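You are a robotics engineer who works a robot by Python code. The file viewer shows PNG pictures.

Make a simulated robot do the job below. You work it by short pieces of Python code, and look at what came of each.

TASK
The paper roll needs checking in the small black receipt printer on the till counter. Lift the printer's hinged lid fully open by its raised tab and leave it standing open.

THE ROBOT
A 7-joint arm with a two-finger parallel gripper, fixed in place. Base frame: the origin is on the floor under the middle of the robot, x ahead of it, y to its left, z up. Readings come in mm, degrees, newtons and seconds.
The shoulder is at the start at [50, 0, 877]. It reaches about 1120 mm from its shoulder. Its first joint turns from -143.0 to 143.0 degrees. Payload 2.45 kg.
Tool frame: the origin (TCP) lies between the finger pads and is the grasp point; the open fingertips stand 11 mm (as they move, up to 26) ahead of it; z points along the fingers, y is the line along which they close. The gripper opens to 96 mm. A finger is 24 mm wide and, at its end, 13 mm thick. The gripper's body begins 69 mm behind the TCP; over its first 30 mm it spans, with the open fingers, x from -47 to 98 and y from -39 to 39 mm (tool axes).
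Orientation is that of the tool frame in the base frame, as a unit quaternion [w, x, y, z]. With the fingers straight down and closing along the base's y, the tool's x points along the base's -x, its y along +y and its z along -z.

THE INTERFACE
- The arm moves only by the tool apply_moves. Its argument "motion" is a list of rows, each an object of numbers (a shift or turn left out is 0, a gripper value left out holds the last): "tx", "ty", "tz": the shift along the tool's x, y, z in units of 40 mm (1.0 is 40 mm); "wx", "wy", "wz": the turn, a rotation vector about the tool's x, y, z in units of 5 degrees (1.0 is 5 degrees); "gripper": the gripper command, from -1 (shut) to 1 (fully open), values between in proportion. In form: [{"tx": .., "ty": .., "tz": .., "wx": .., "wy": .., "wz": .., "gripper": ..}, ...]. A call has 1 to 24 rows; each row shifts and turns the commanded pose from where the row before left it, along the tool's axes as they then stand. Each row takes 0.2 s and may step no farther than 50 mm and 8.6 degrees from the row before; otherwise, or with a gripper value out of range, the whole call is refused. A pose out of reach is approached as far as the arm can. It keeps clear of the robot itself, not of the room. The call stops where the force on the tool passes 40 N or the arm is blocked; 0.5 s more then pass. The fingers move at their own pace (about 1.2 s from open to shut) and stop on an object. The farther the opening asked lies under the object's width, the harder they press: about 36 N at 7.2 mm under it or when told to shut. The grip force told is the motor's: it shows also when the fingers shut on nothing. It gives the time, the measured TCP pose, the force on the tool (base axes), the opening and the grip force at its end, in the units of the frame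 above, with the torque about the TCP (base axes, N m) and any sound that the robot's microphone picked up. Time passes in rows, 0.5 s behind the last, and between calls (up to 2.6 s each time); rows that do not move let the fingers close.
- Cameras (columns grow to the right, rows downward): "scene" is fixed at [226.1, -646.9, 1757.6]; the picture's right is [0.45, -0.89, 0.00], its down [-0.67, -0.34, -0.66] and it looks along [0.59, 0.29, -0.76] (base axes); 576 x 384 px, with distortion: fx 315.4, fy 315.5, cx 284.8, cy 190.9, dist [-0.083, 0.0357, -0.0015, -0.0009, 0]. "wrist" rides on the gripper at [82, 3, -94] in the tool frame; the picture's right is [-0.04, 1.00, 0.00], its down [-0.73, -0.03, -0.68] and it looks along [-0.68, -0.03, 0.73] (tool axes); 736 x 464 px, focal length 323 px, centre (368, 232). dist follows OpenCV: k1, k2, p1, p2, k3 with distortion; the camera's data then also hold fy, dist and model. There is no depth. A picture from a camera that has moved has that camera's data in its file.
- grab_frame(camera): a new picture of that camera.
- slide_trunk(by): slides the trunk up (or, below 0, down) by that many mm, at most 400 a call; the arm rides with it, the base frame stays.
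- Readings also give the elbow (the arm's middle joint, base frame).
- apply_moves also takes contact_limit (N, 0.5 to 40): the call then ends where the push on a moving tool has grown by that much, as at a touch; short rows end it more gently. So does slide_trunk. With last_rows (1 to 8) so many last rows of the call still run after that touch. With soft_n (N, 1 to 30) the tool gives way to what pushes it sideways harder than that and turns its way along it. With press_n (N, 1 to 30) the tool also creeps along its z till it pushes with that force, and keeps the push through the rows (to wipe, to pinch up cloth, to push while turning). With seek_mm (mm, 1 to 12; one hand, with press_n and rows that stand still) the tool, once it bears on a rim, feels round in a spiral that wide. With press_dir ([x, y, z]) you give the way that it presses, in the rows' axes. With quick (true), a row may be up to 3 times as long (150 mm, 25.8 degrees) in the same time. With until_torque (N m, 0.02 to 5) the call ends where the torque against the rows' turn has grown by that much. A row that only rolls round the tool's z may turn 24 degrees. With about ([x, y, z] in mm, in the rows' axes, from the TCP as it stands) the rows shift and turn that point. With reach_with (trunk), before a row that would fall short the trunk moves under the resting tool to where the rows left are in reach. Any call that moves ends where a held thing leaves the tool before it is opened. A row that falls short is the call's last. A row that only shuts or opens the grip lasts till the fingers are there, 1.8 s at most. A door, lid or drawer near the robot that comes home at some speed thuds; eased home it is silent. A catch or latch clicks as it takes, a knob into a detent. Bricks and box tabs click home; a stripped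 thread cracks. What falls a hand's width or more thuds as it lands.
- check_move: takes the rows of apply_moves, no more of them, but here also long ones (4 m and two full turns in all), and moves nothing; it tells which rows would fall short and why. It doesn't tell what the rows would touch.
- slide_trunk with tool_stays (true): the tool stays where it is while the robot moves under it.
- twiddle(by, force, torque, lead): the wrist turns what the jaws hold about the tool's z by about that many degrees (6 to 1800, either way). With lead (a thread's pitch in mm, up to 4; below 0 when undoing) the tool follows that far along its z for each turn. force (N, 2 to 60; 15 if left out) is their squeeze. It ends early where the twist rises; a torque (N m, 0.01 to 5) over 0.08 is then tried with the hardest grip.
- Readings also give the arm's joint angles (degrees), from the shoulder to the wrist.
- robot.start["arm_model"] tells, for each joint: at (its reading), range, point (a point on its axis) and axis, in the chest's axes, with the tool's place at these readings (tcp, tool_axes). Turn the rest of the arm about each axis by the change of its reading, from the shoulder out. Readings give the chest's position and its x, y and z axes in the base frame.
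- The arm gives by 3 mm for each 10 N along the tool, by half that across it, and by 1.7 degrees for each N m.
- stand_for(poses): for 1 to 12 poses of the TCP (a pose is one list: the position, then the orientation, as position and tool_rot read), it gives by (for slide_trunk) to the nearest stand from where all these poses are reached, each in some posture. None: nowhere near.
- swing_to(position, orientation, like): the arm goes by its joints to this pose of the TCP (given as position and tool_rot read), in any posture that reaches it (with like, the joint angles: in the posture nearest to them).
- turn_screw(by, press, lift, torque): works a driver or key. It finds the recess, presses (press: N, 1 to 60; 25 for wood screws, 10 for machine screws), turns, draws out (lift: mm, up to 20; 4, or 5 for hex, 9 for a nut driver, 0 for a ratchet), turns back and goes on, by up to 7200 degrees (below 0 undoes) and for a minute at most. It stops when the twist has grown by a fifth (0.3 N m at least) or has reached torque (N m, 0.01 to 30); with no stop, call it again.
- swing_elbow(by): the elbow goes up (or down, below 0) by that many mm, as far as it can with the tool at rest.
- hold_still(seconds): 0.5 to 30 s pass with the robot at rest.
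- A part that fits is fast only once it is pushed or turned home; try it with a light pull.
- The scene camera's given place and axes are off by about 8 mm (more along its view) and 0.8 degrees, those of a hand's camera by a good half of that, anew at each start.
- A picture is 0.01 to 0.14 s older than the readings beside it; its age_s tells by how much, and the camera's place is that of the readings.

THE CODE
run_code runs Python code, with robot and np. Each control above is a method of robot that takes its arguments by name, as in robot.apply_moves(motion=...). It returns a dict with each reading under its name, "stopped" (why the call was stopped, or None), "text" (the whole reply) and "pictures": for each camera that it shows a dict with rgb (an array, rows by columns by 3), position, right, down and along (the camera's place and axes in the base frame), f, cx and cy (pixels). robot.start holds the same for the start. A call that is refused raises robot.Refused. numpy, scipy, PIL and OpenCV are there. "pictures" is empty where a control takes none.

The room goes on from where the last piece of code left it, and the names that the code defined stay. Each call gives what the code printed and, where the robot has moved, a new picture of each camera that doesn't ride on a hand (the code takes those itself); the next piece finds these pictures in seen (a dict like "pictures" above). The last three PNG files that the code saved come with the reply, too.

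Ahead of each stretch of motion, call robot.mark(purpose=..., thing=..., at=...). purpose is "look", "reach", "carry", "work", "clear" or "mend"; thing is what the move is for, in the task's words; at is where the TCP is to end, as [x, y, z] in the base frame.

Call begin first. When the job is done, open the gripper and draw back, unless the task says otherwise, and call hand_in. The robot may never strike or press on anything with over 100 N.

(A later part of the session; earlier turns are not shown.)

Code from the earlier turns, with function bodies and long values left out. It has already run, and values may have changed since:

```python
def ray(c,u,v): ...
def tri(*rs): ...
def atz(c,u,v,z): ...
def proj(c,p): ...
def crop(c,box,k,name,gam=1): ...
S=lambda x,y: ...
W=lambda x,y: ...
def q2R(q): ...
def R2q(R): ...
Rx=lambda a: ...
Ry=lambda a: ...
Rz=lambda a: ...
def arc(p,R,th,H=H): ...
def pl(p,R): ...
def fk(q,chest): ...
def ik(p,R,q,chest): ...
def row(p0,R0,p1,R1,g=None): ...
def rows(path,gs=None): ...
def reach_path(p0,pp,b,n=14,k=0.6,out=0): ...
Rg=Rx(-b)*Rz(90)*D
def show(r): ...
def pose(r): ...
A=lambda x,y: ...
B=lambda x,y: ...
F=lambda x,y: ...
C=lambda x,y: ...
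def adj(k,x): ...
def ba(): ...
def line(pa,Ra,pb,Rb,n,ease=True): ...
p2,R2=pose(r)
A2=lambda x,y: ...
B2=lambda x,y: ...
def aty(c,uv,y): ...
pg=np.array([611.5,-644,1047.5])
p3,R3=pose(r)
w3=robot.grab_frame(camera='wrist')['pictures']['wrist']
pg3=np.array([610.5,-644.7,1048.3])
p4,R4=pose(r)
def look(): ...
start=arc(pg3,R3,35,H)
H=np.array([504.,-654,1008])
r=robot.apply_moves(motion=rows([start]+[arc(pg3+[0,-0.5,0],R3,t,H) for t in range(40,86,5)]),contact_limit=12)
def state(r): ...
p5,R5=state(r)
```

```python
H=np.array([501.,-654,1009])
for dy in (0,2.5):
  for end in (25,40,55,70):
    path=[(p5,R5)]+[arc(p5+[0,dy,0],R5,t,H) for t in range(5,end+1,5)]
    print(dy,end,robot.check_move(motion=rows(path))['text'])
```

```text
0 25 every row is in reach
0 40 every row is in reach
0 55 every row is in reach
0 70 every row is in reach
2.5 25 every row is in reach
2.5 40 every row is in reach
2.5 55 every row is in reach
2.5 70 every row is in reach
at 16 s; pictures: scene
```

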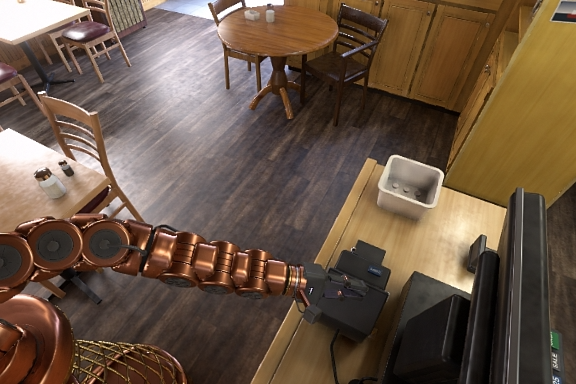

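```python
path=[(p5,R5)]+[arc(p5+[0,min(2,t/3),0],R5,t,H) for t in range(3,31,3)]
r=robot.apply_moves(motion=rows(path),contact_limit=20);show(r)
p6,R6=state(r);print(path[-1][0])
w6,s6=look()
```

```text
time: 19.2
position: [471.7, -644.9, 1122.1]
tool_rot: [0.157, -0.211, 0.686, -0.679]
wrist_force: [0.4, -4.9, 3.8]
ft_torque: [-0.17, -0.06, 0.18]
width: 12.2
gripper_force: 35.9
joint angles: [74.1, 13.0, -28.3, 25.5, -152.5, 16.7, 112.3]
elbow: [321.9, -246.4, 1276.3]
joints allow a turn about the tool's z of: [70.0, -290.0]
trunk travel left (down, up): [-633.0, 7.0]
chest position: [-0.9, 0.0, 1056.1]
chest axes: [[1.0, -0.0002, 0.0001], [0.0002, 1.0, 0.0001], [-0.0001, -0.0001, 1.0]]
turn [ -0.6 -85.7   0.5] hinge torque 0.1
hinge fit [ 501.3 1010.3]
[ 470.23435195 -643.         1121.48766555]
at 19 s; pictures: scene, a.png, c.png
```

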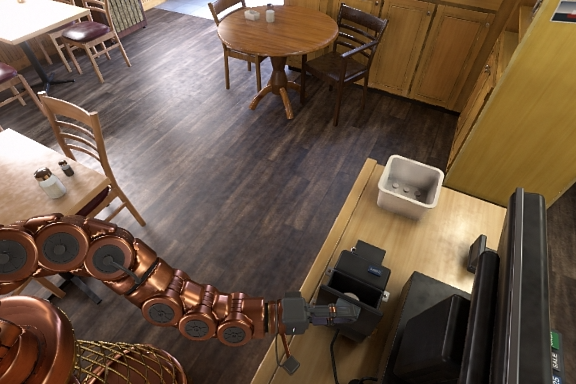

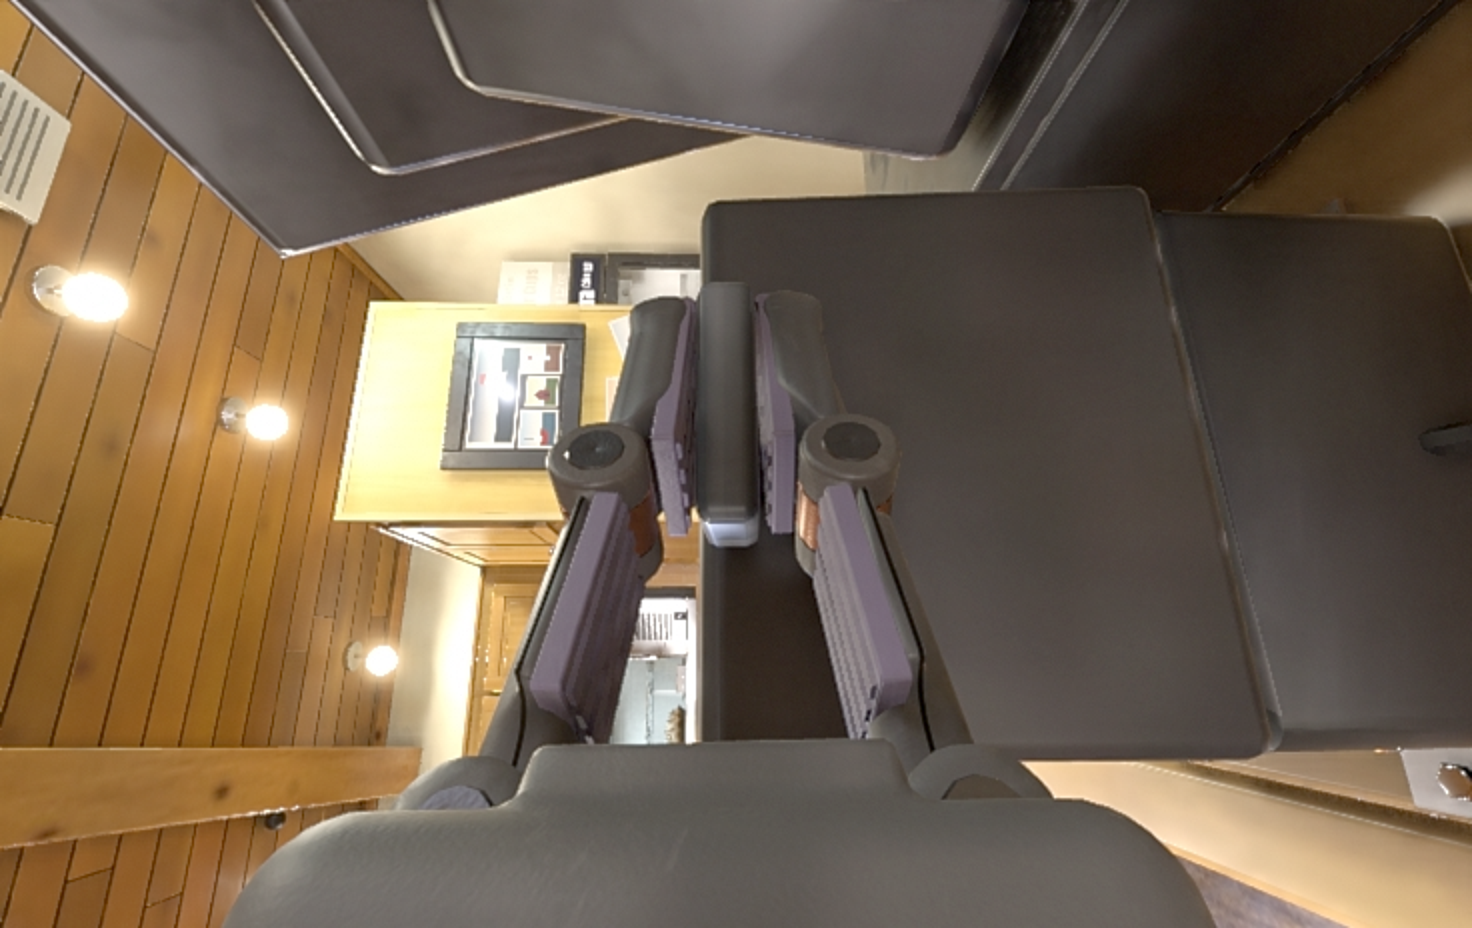

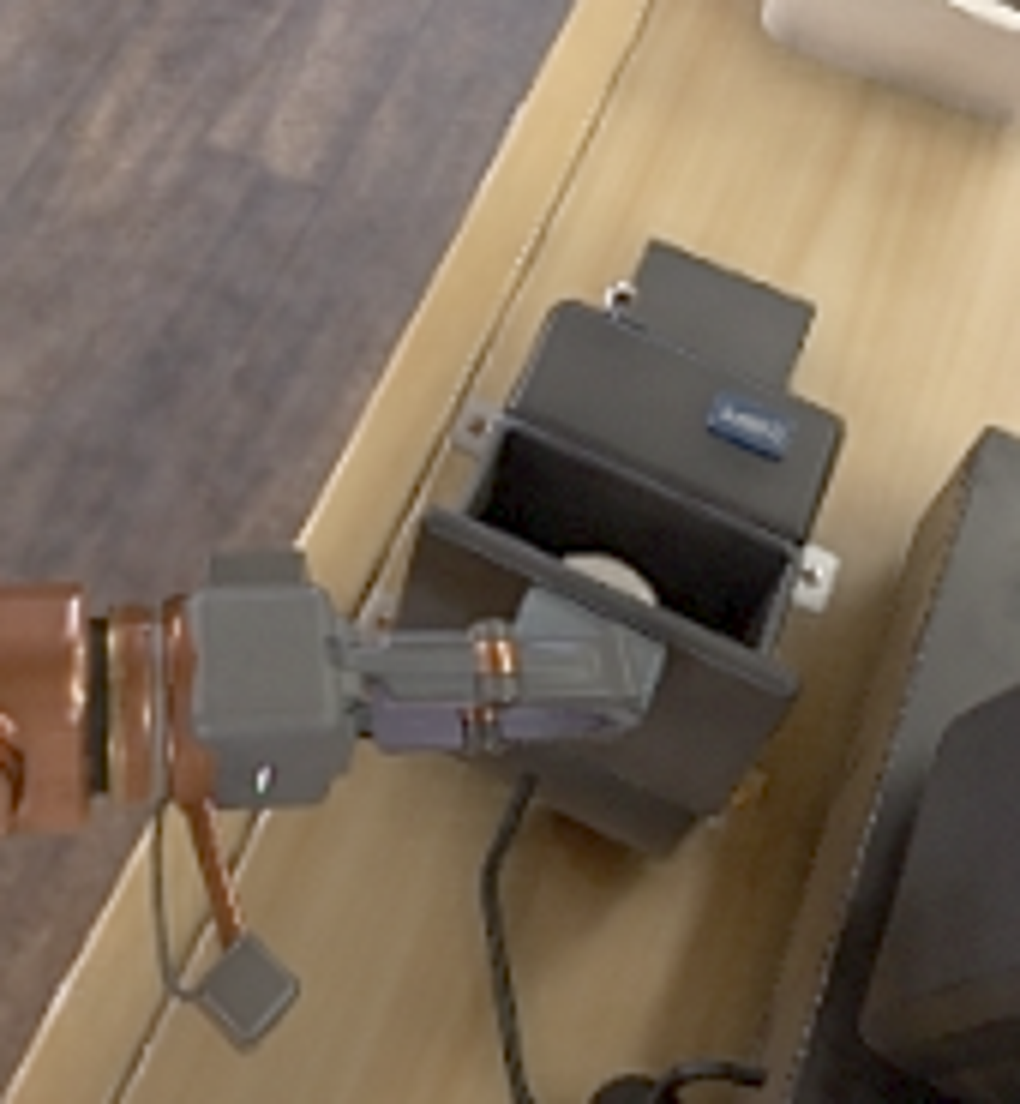

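```python
H=np.array([501.,-654,1010])
path=[(p6,R6)]+[arc(p6+np.array([0,-0.5,0.5])*min(1,t/4),R6,t,H) for t in np.arange(2,41,2)]
print(robot.check_move(motion=rows(path))['text'])
r=robot.apply_moves(motion=rows(path),contact_limit=9);show(r)
p7,R7=state(r)
w7,s7=look()
```

```text
every row is in reach
time: 21.7
position: [443.0, -644.6, 1110.6]
tool_rot: [-0.247, 0.122, -0.656, 0.703]
wrist_force: [0.4, -1.9, 1.3]
ft_torque: [-0.12, 0.09, -0.28]
width: 12.2
gripper_force: 35.9
joint angles: [72.7, 14.5, -27.1, 27.4, -148.8, 22.4, 123.6]
elbow: [319.3, -259.5, 1245.7]
joints allow a turn about the tool's z of: [60.0, -300.0]
trunk travel left (down, up): [-630.0, 10.0]
chest position: [0.3, -0.3, 1056.1]
chest axes: [[1.0, -0.0001, 0.0], [0.0001, 1.0, 0.0002], [0.0, -0.0002, 1.0]]
stopped in row 10: the force on the tool changed by as much as was asked; the commanded pose now lies on the row's line, as far along as the tool got
turn [  -0.8 -100.8    1. ] hinge torque 0.21
hinge fit [ 501.  1010.2]
at 22 s; pictures: scene, a.png, c.png
```

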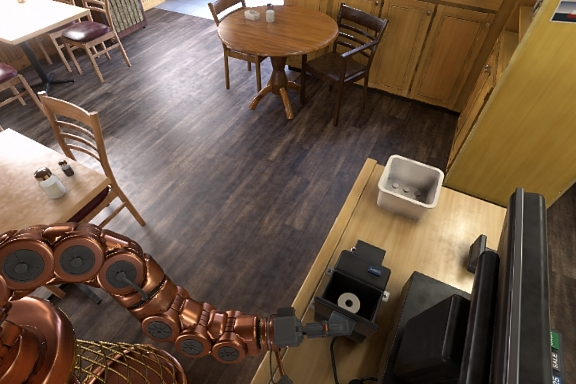

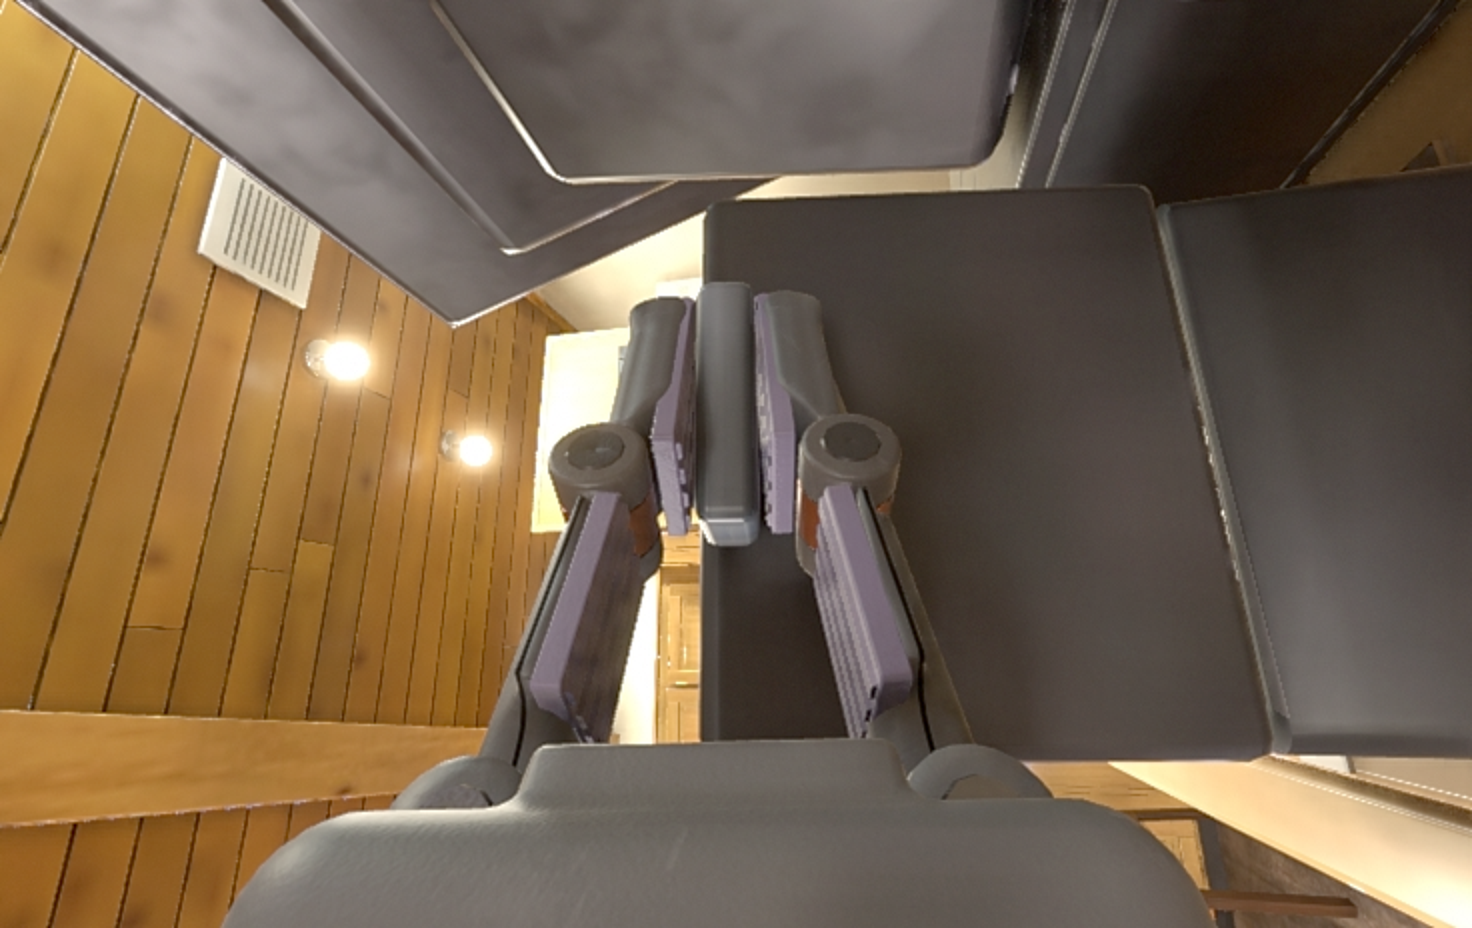

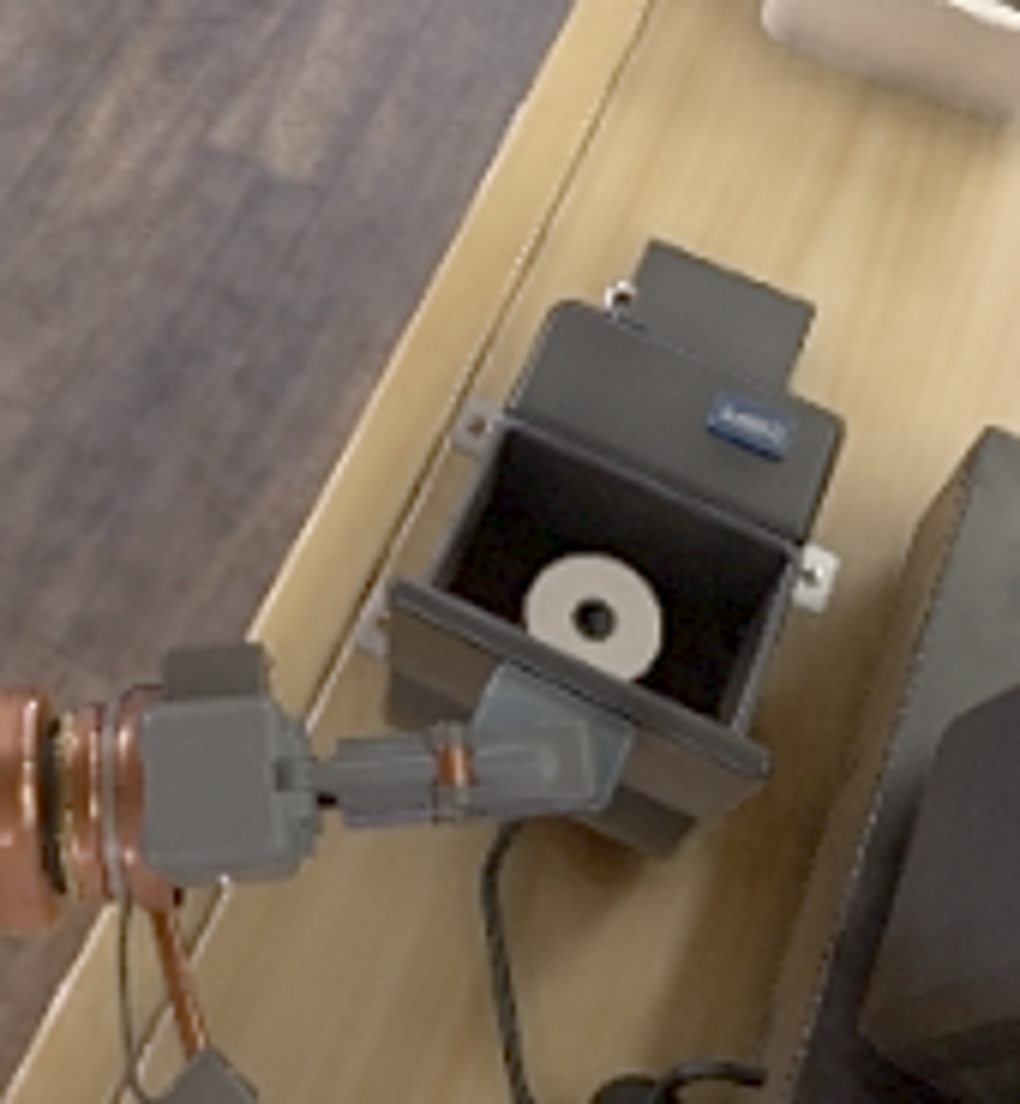

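```python
path=[(p7,R7)]+[arc(p7,R7,t,H) for t in np.r_[np.arange(1,7,1),np.arange(7.5,25,1.5)]]
r=robot.apply_moves(motion=rows(path),contact_limit=13);show(r)
p8,R8=state(r)
w8,s8=look()
```

```text
time: 23.0
position: [442.8, -644.6, 1110.4]
tool_rot: [-0.249, 0.121, -0.654, 0.704]
wrist_force: [3.6, -4.2, -1.0]
ft_torque: [-0.23, 0.3, -0.08]
width: 12.2
gripper_force: 36.0
joint angles: [72.7, 14.5, -27.0, 27.4, -148.8, 22.6, 123.7]
elbow: [317.2, -263.5, 1243.1]
joints allow a turn about the tool's z of: [60.0, -300.0]
trunk travel left (down, up): [-630.0, 10.0]
chest position: [0.4, -0.3, 1056.0]
chest axes: [[1.0, -0.0002, -0.0001], [0.0002, 1.0, 0.0002], [0.0001, -0.0002, 1.0]]
stopped in row 4: the force on the tool changed by as much as was asked; the commanded pose now lies on the row's line, as far along as the tool got
turn [  -0.9 -101.1    1.2] hinge torque 0.6
hinge fit [ 501.1 1010.4]
at 23 s; pictures: scene, a.png, c.png
```

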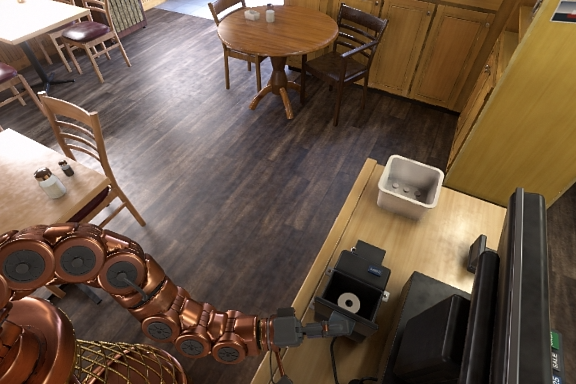

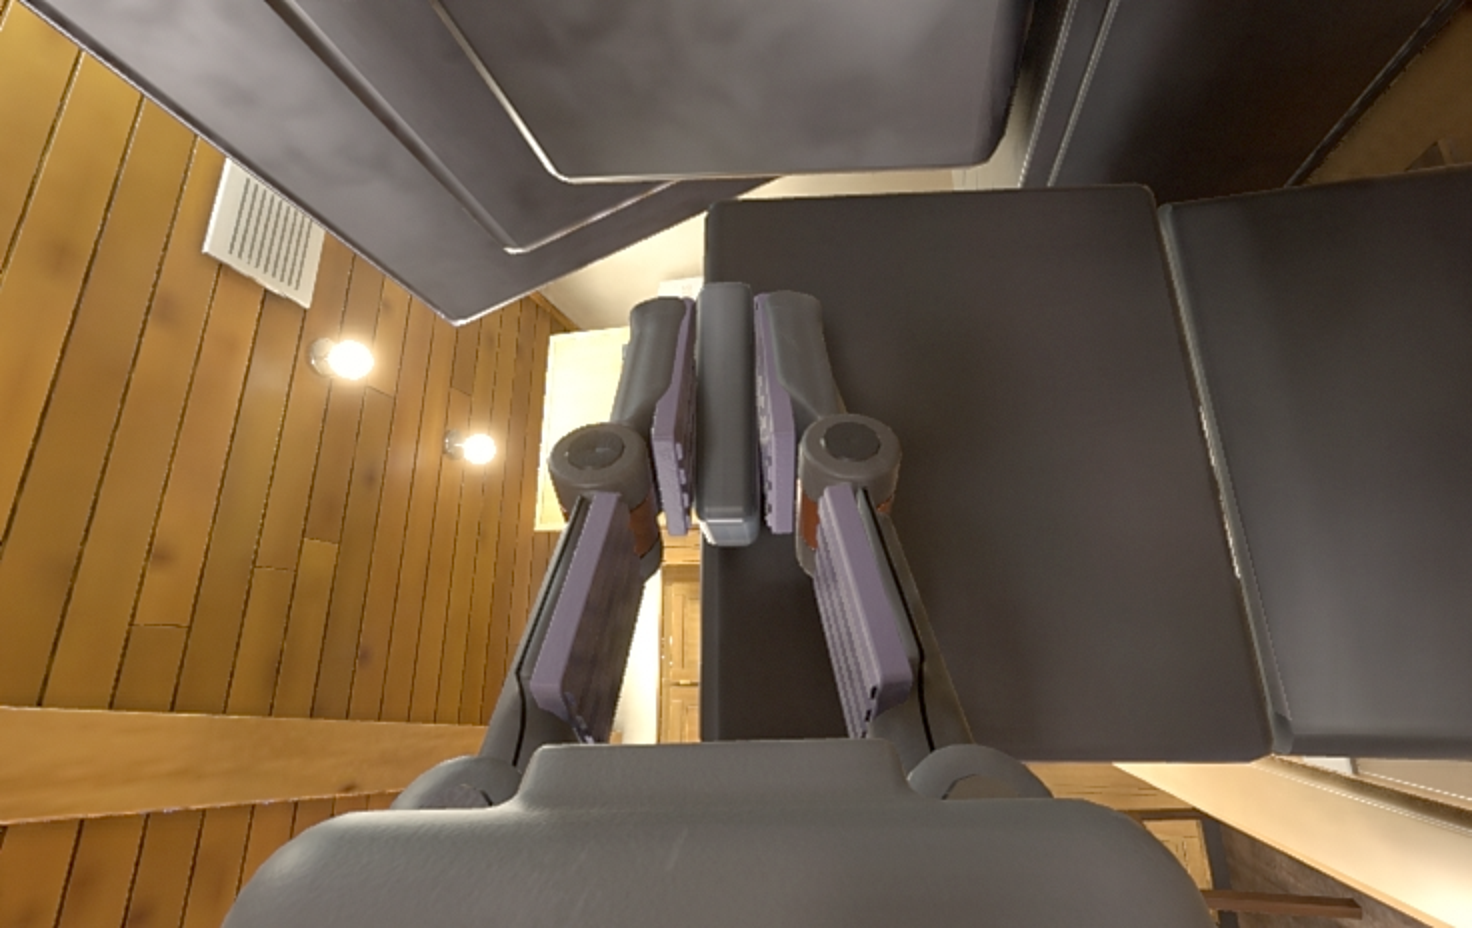

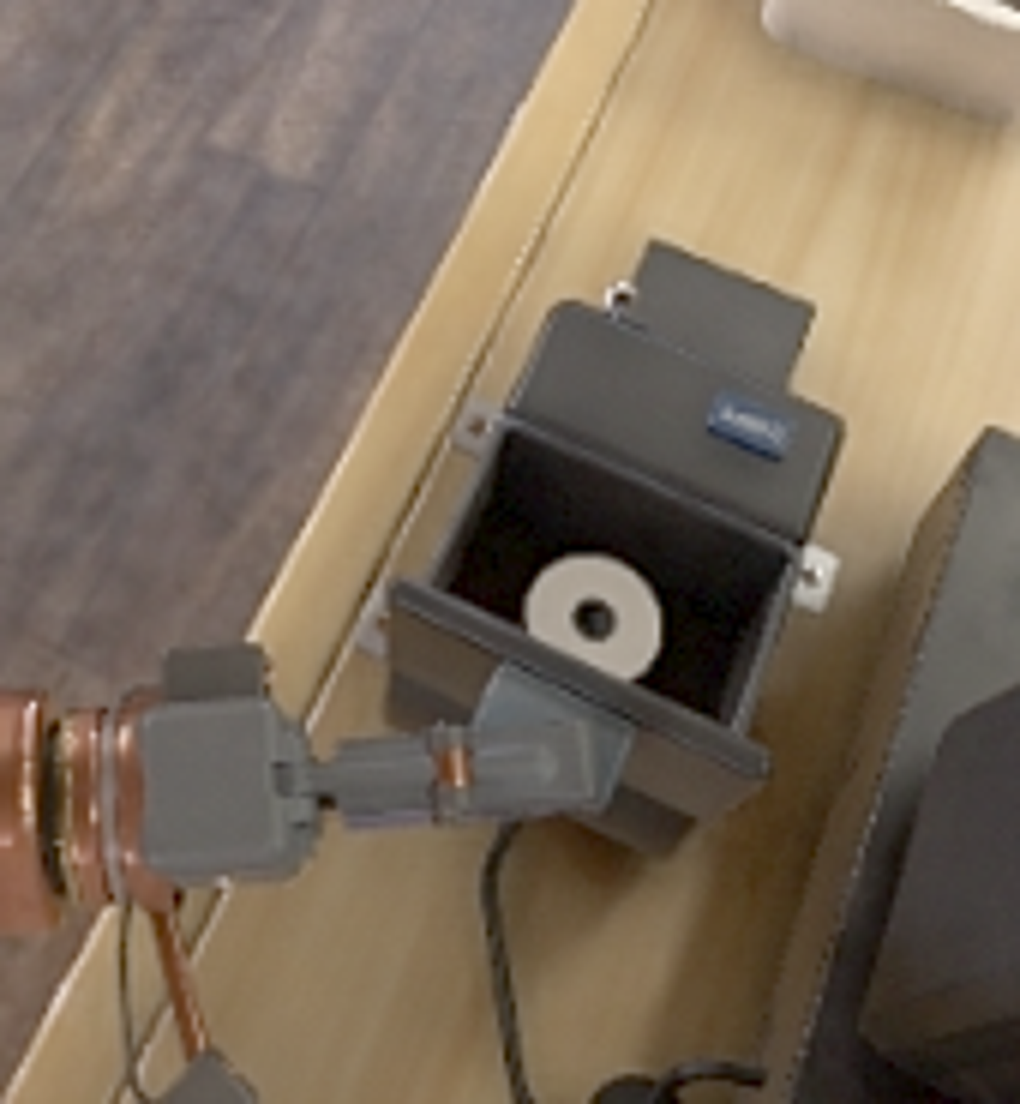

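```python
pe=p8-R8.apply([0,0,110])
path=line(p8,R8,pe,R8,6)
m=[{'gripper':-0.3}]+rows(path,[-0.1,0.15,0.4,0.65,0.9,1.0])
c=robot.check_move(motion=m);print(c['text'],pe)
if 'every row' in c['text']:
    robot.mark(purpose='clear',thing="printer's open lid",at=[float(v) for v in pe])
    r=robot.apply_moves(motion=m);show(r)
    w9,s9=look()
```

```text
every row is in reach [ 388.23198123 -549.93439869 1097.72107035]
time: 25.8
position: [387.2, -549.7, 1099.1]
tool_rot: [-0.25, 0.119, -0.652, 0.706]
wrist_force: [0.3, 0.0, -1.0]
ft_torque: [0.02, 0.01, -0.02]
width: 95.9
gripper_force: 0.1
joint angles: [54.7, 13.5, -25.5, 36.0, -140.7, 28.5, 137.4]
elbow: [339.0, -182.3, 1231.8]
joints allow a turn about the tool's z of: [60.0, -320.0]
trunk travel left (down, up): [-630.0, 10.0]
chest position: [-0.0, -0.0, 1054.2]
chest axes: [[1.0, -0.0001, 0.0], [0.0001, 1.0, 0.0], [0.0, 0.0, 1.0]]
at 26 s; pictures: scene, a.png, c.png
```

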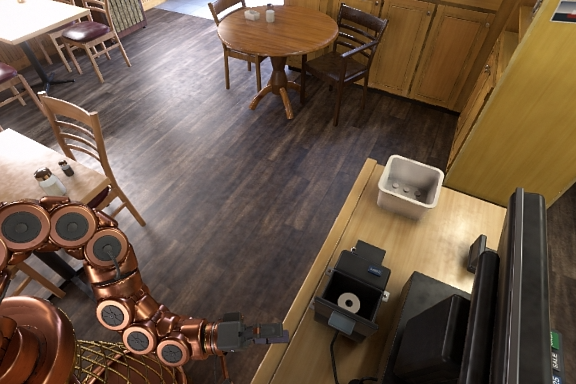

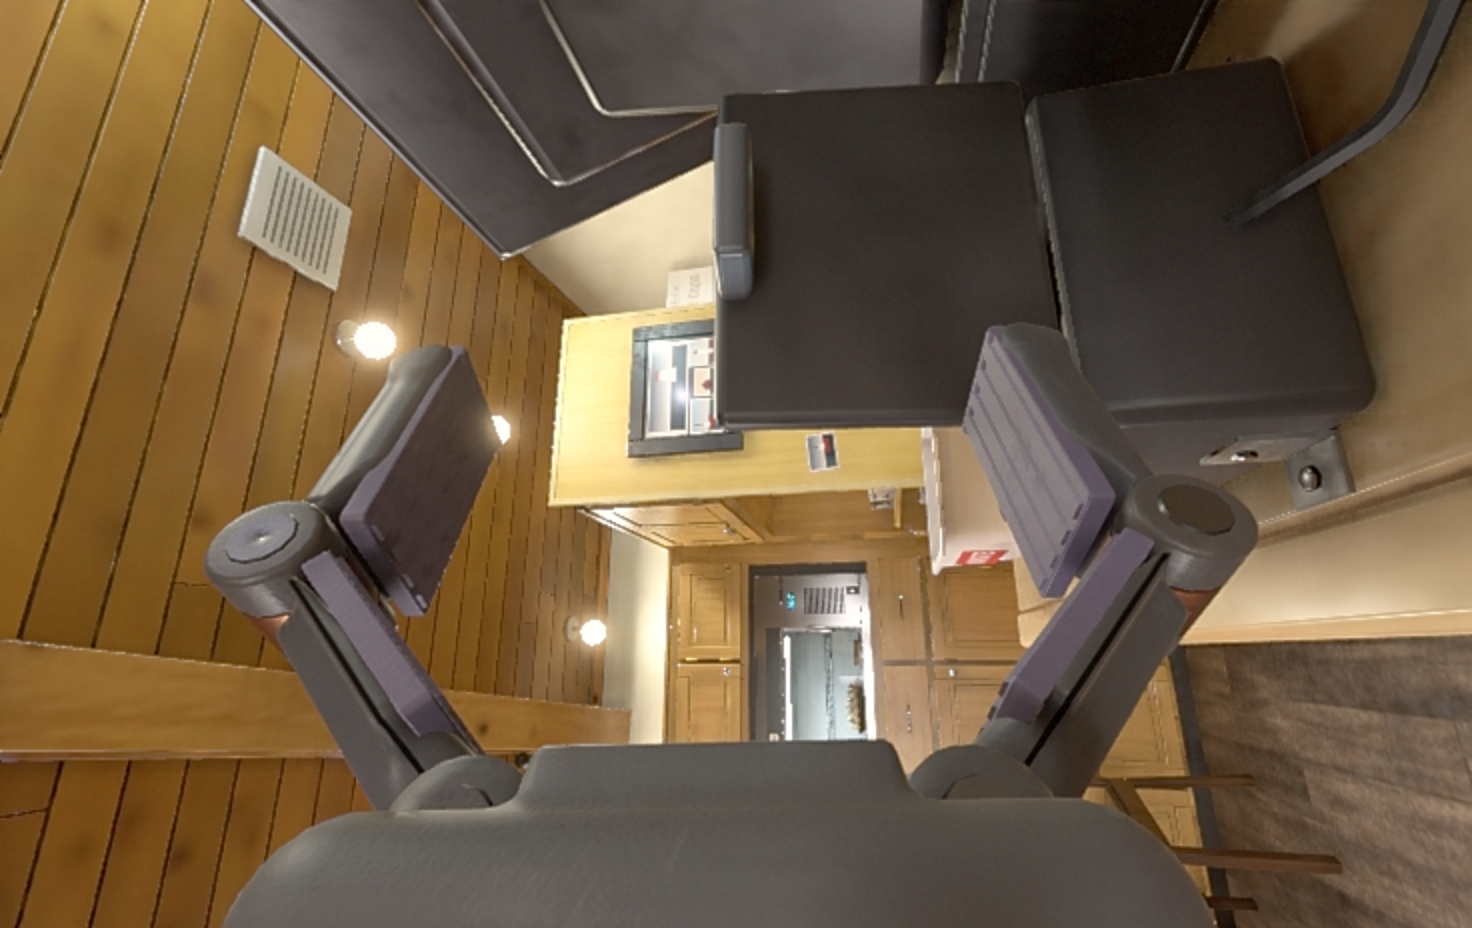

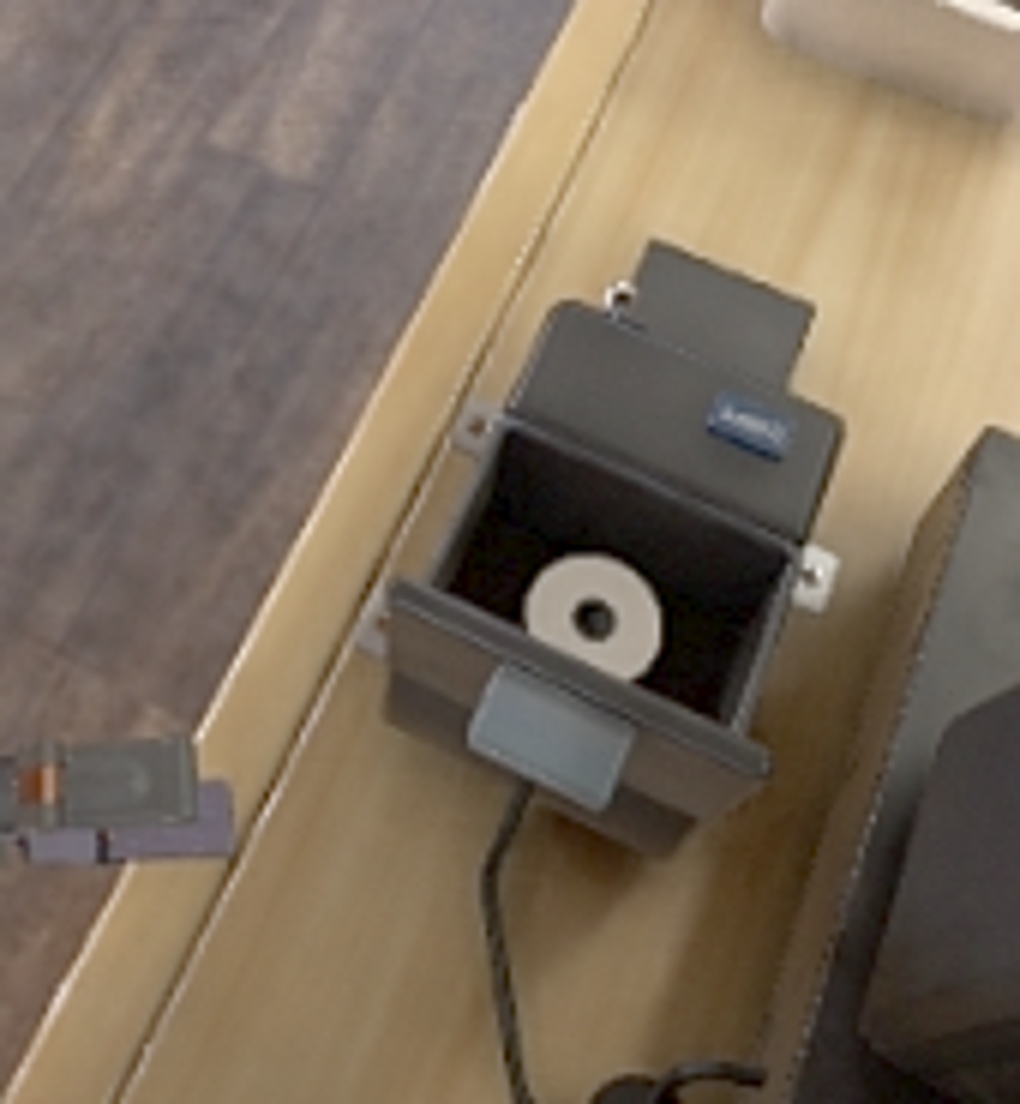

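Request:
hand_in()

```text
Handed in.
```

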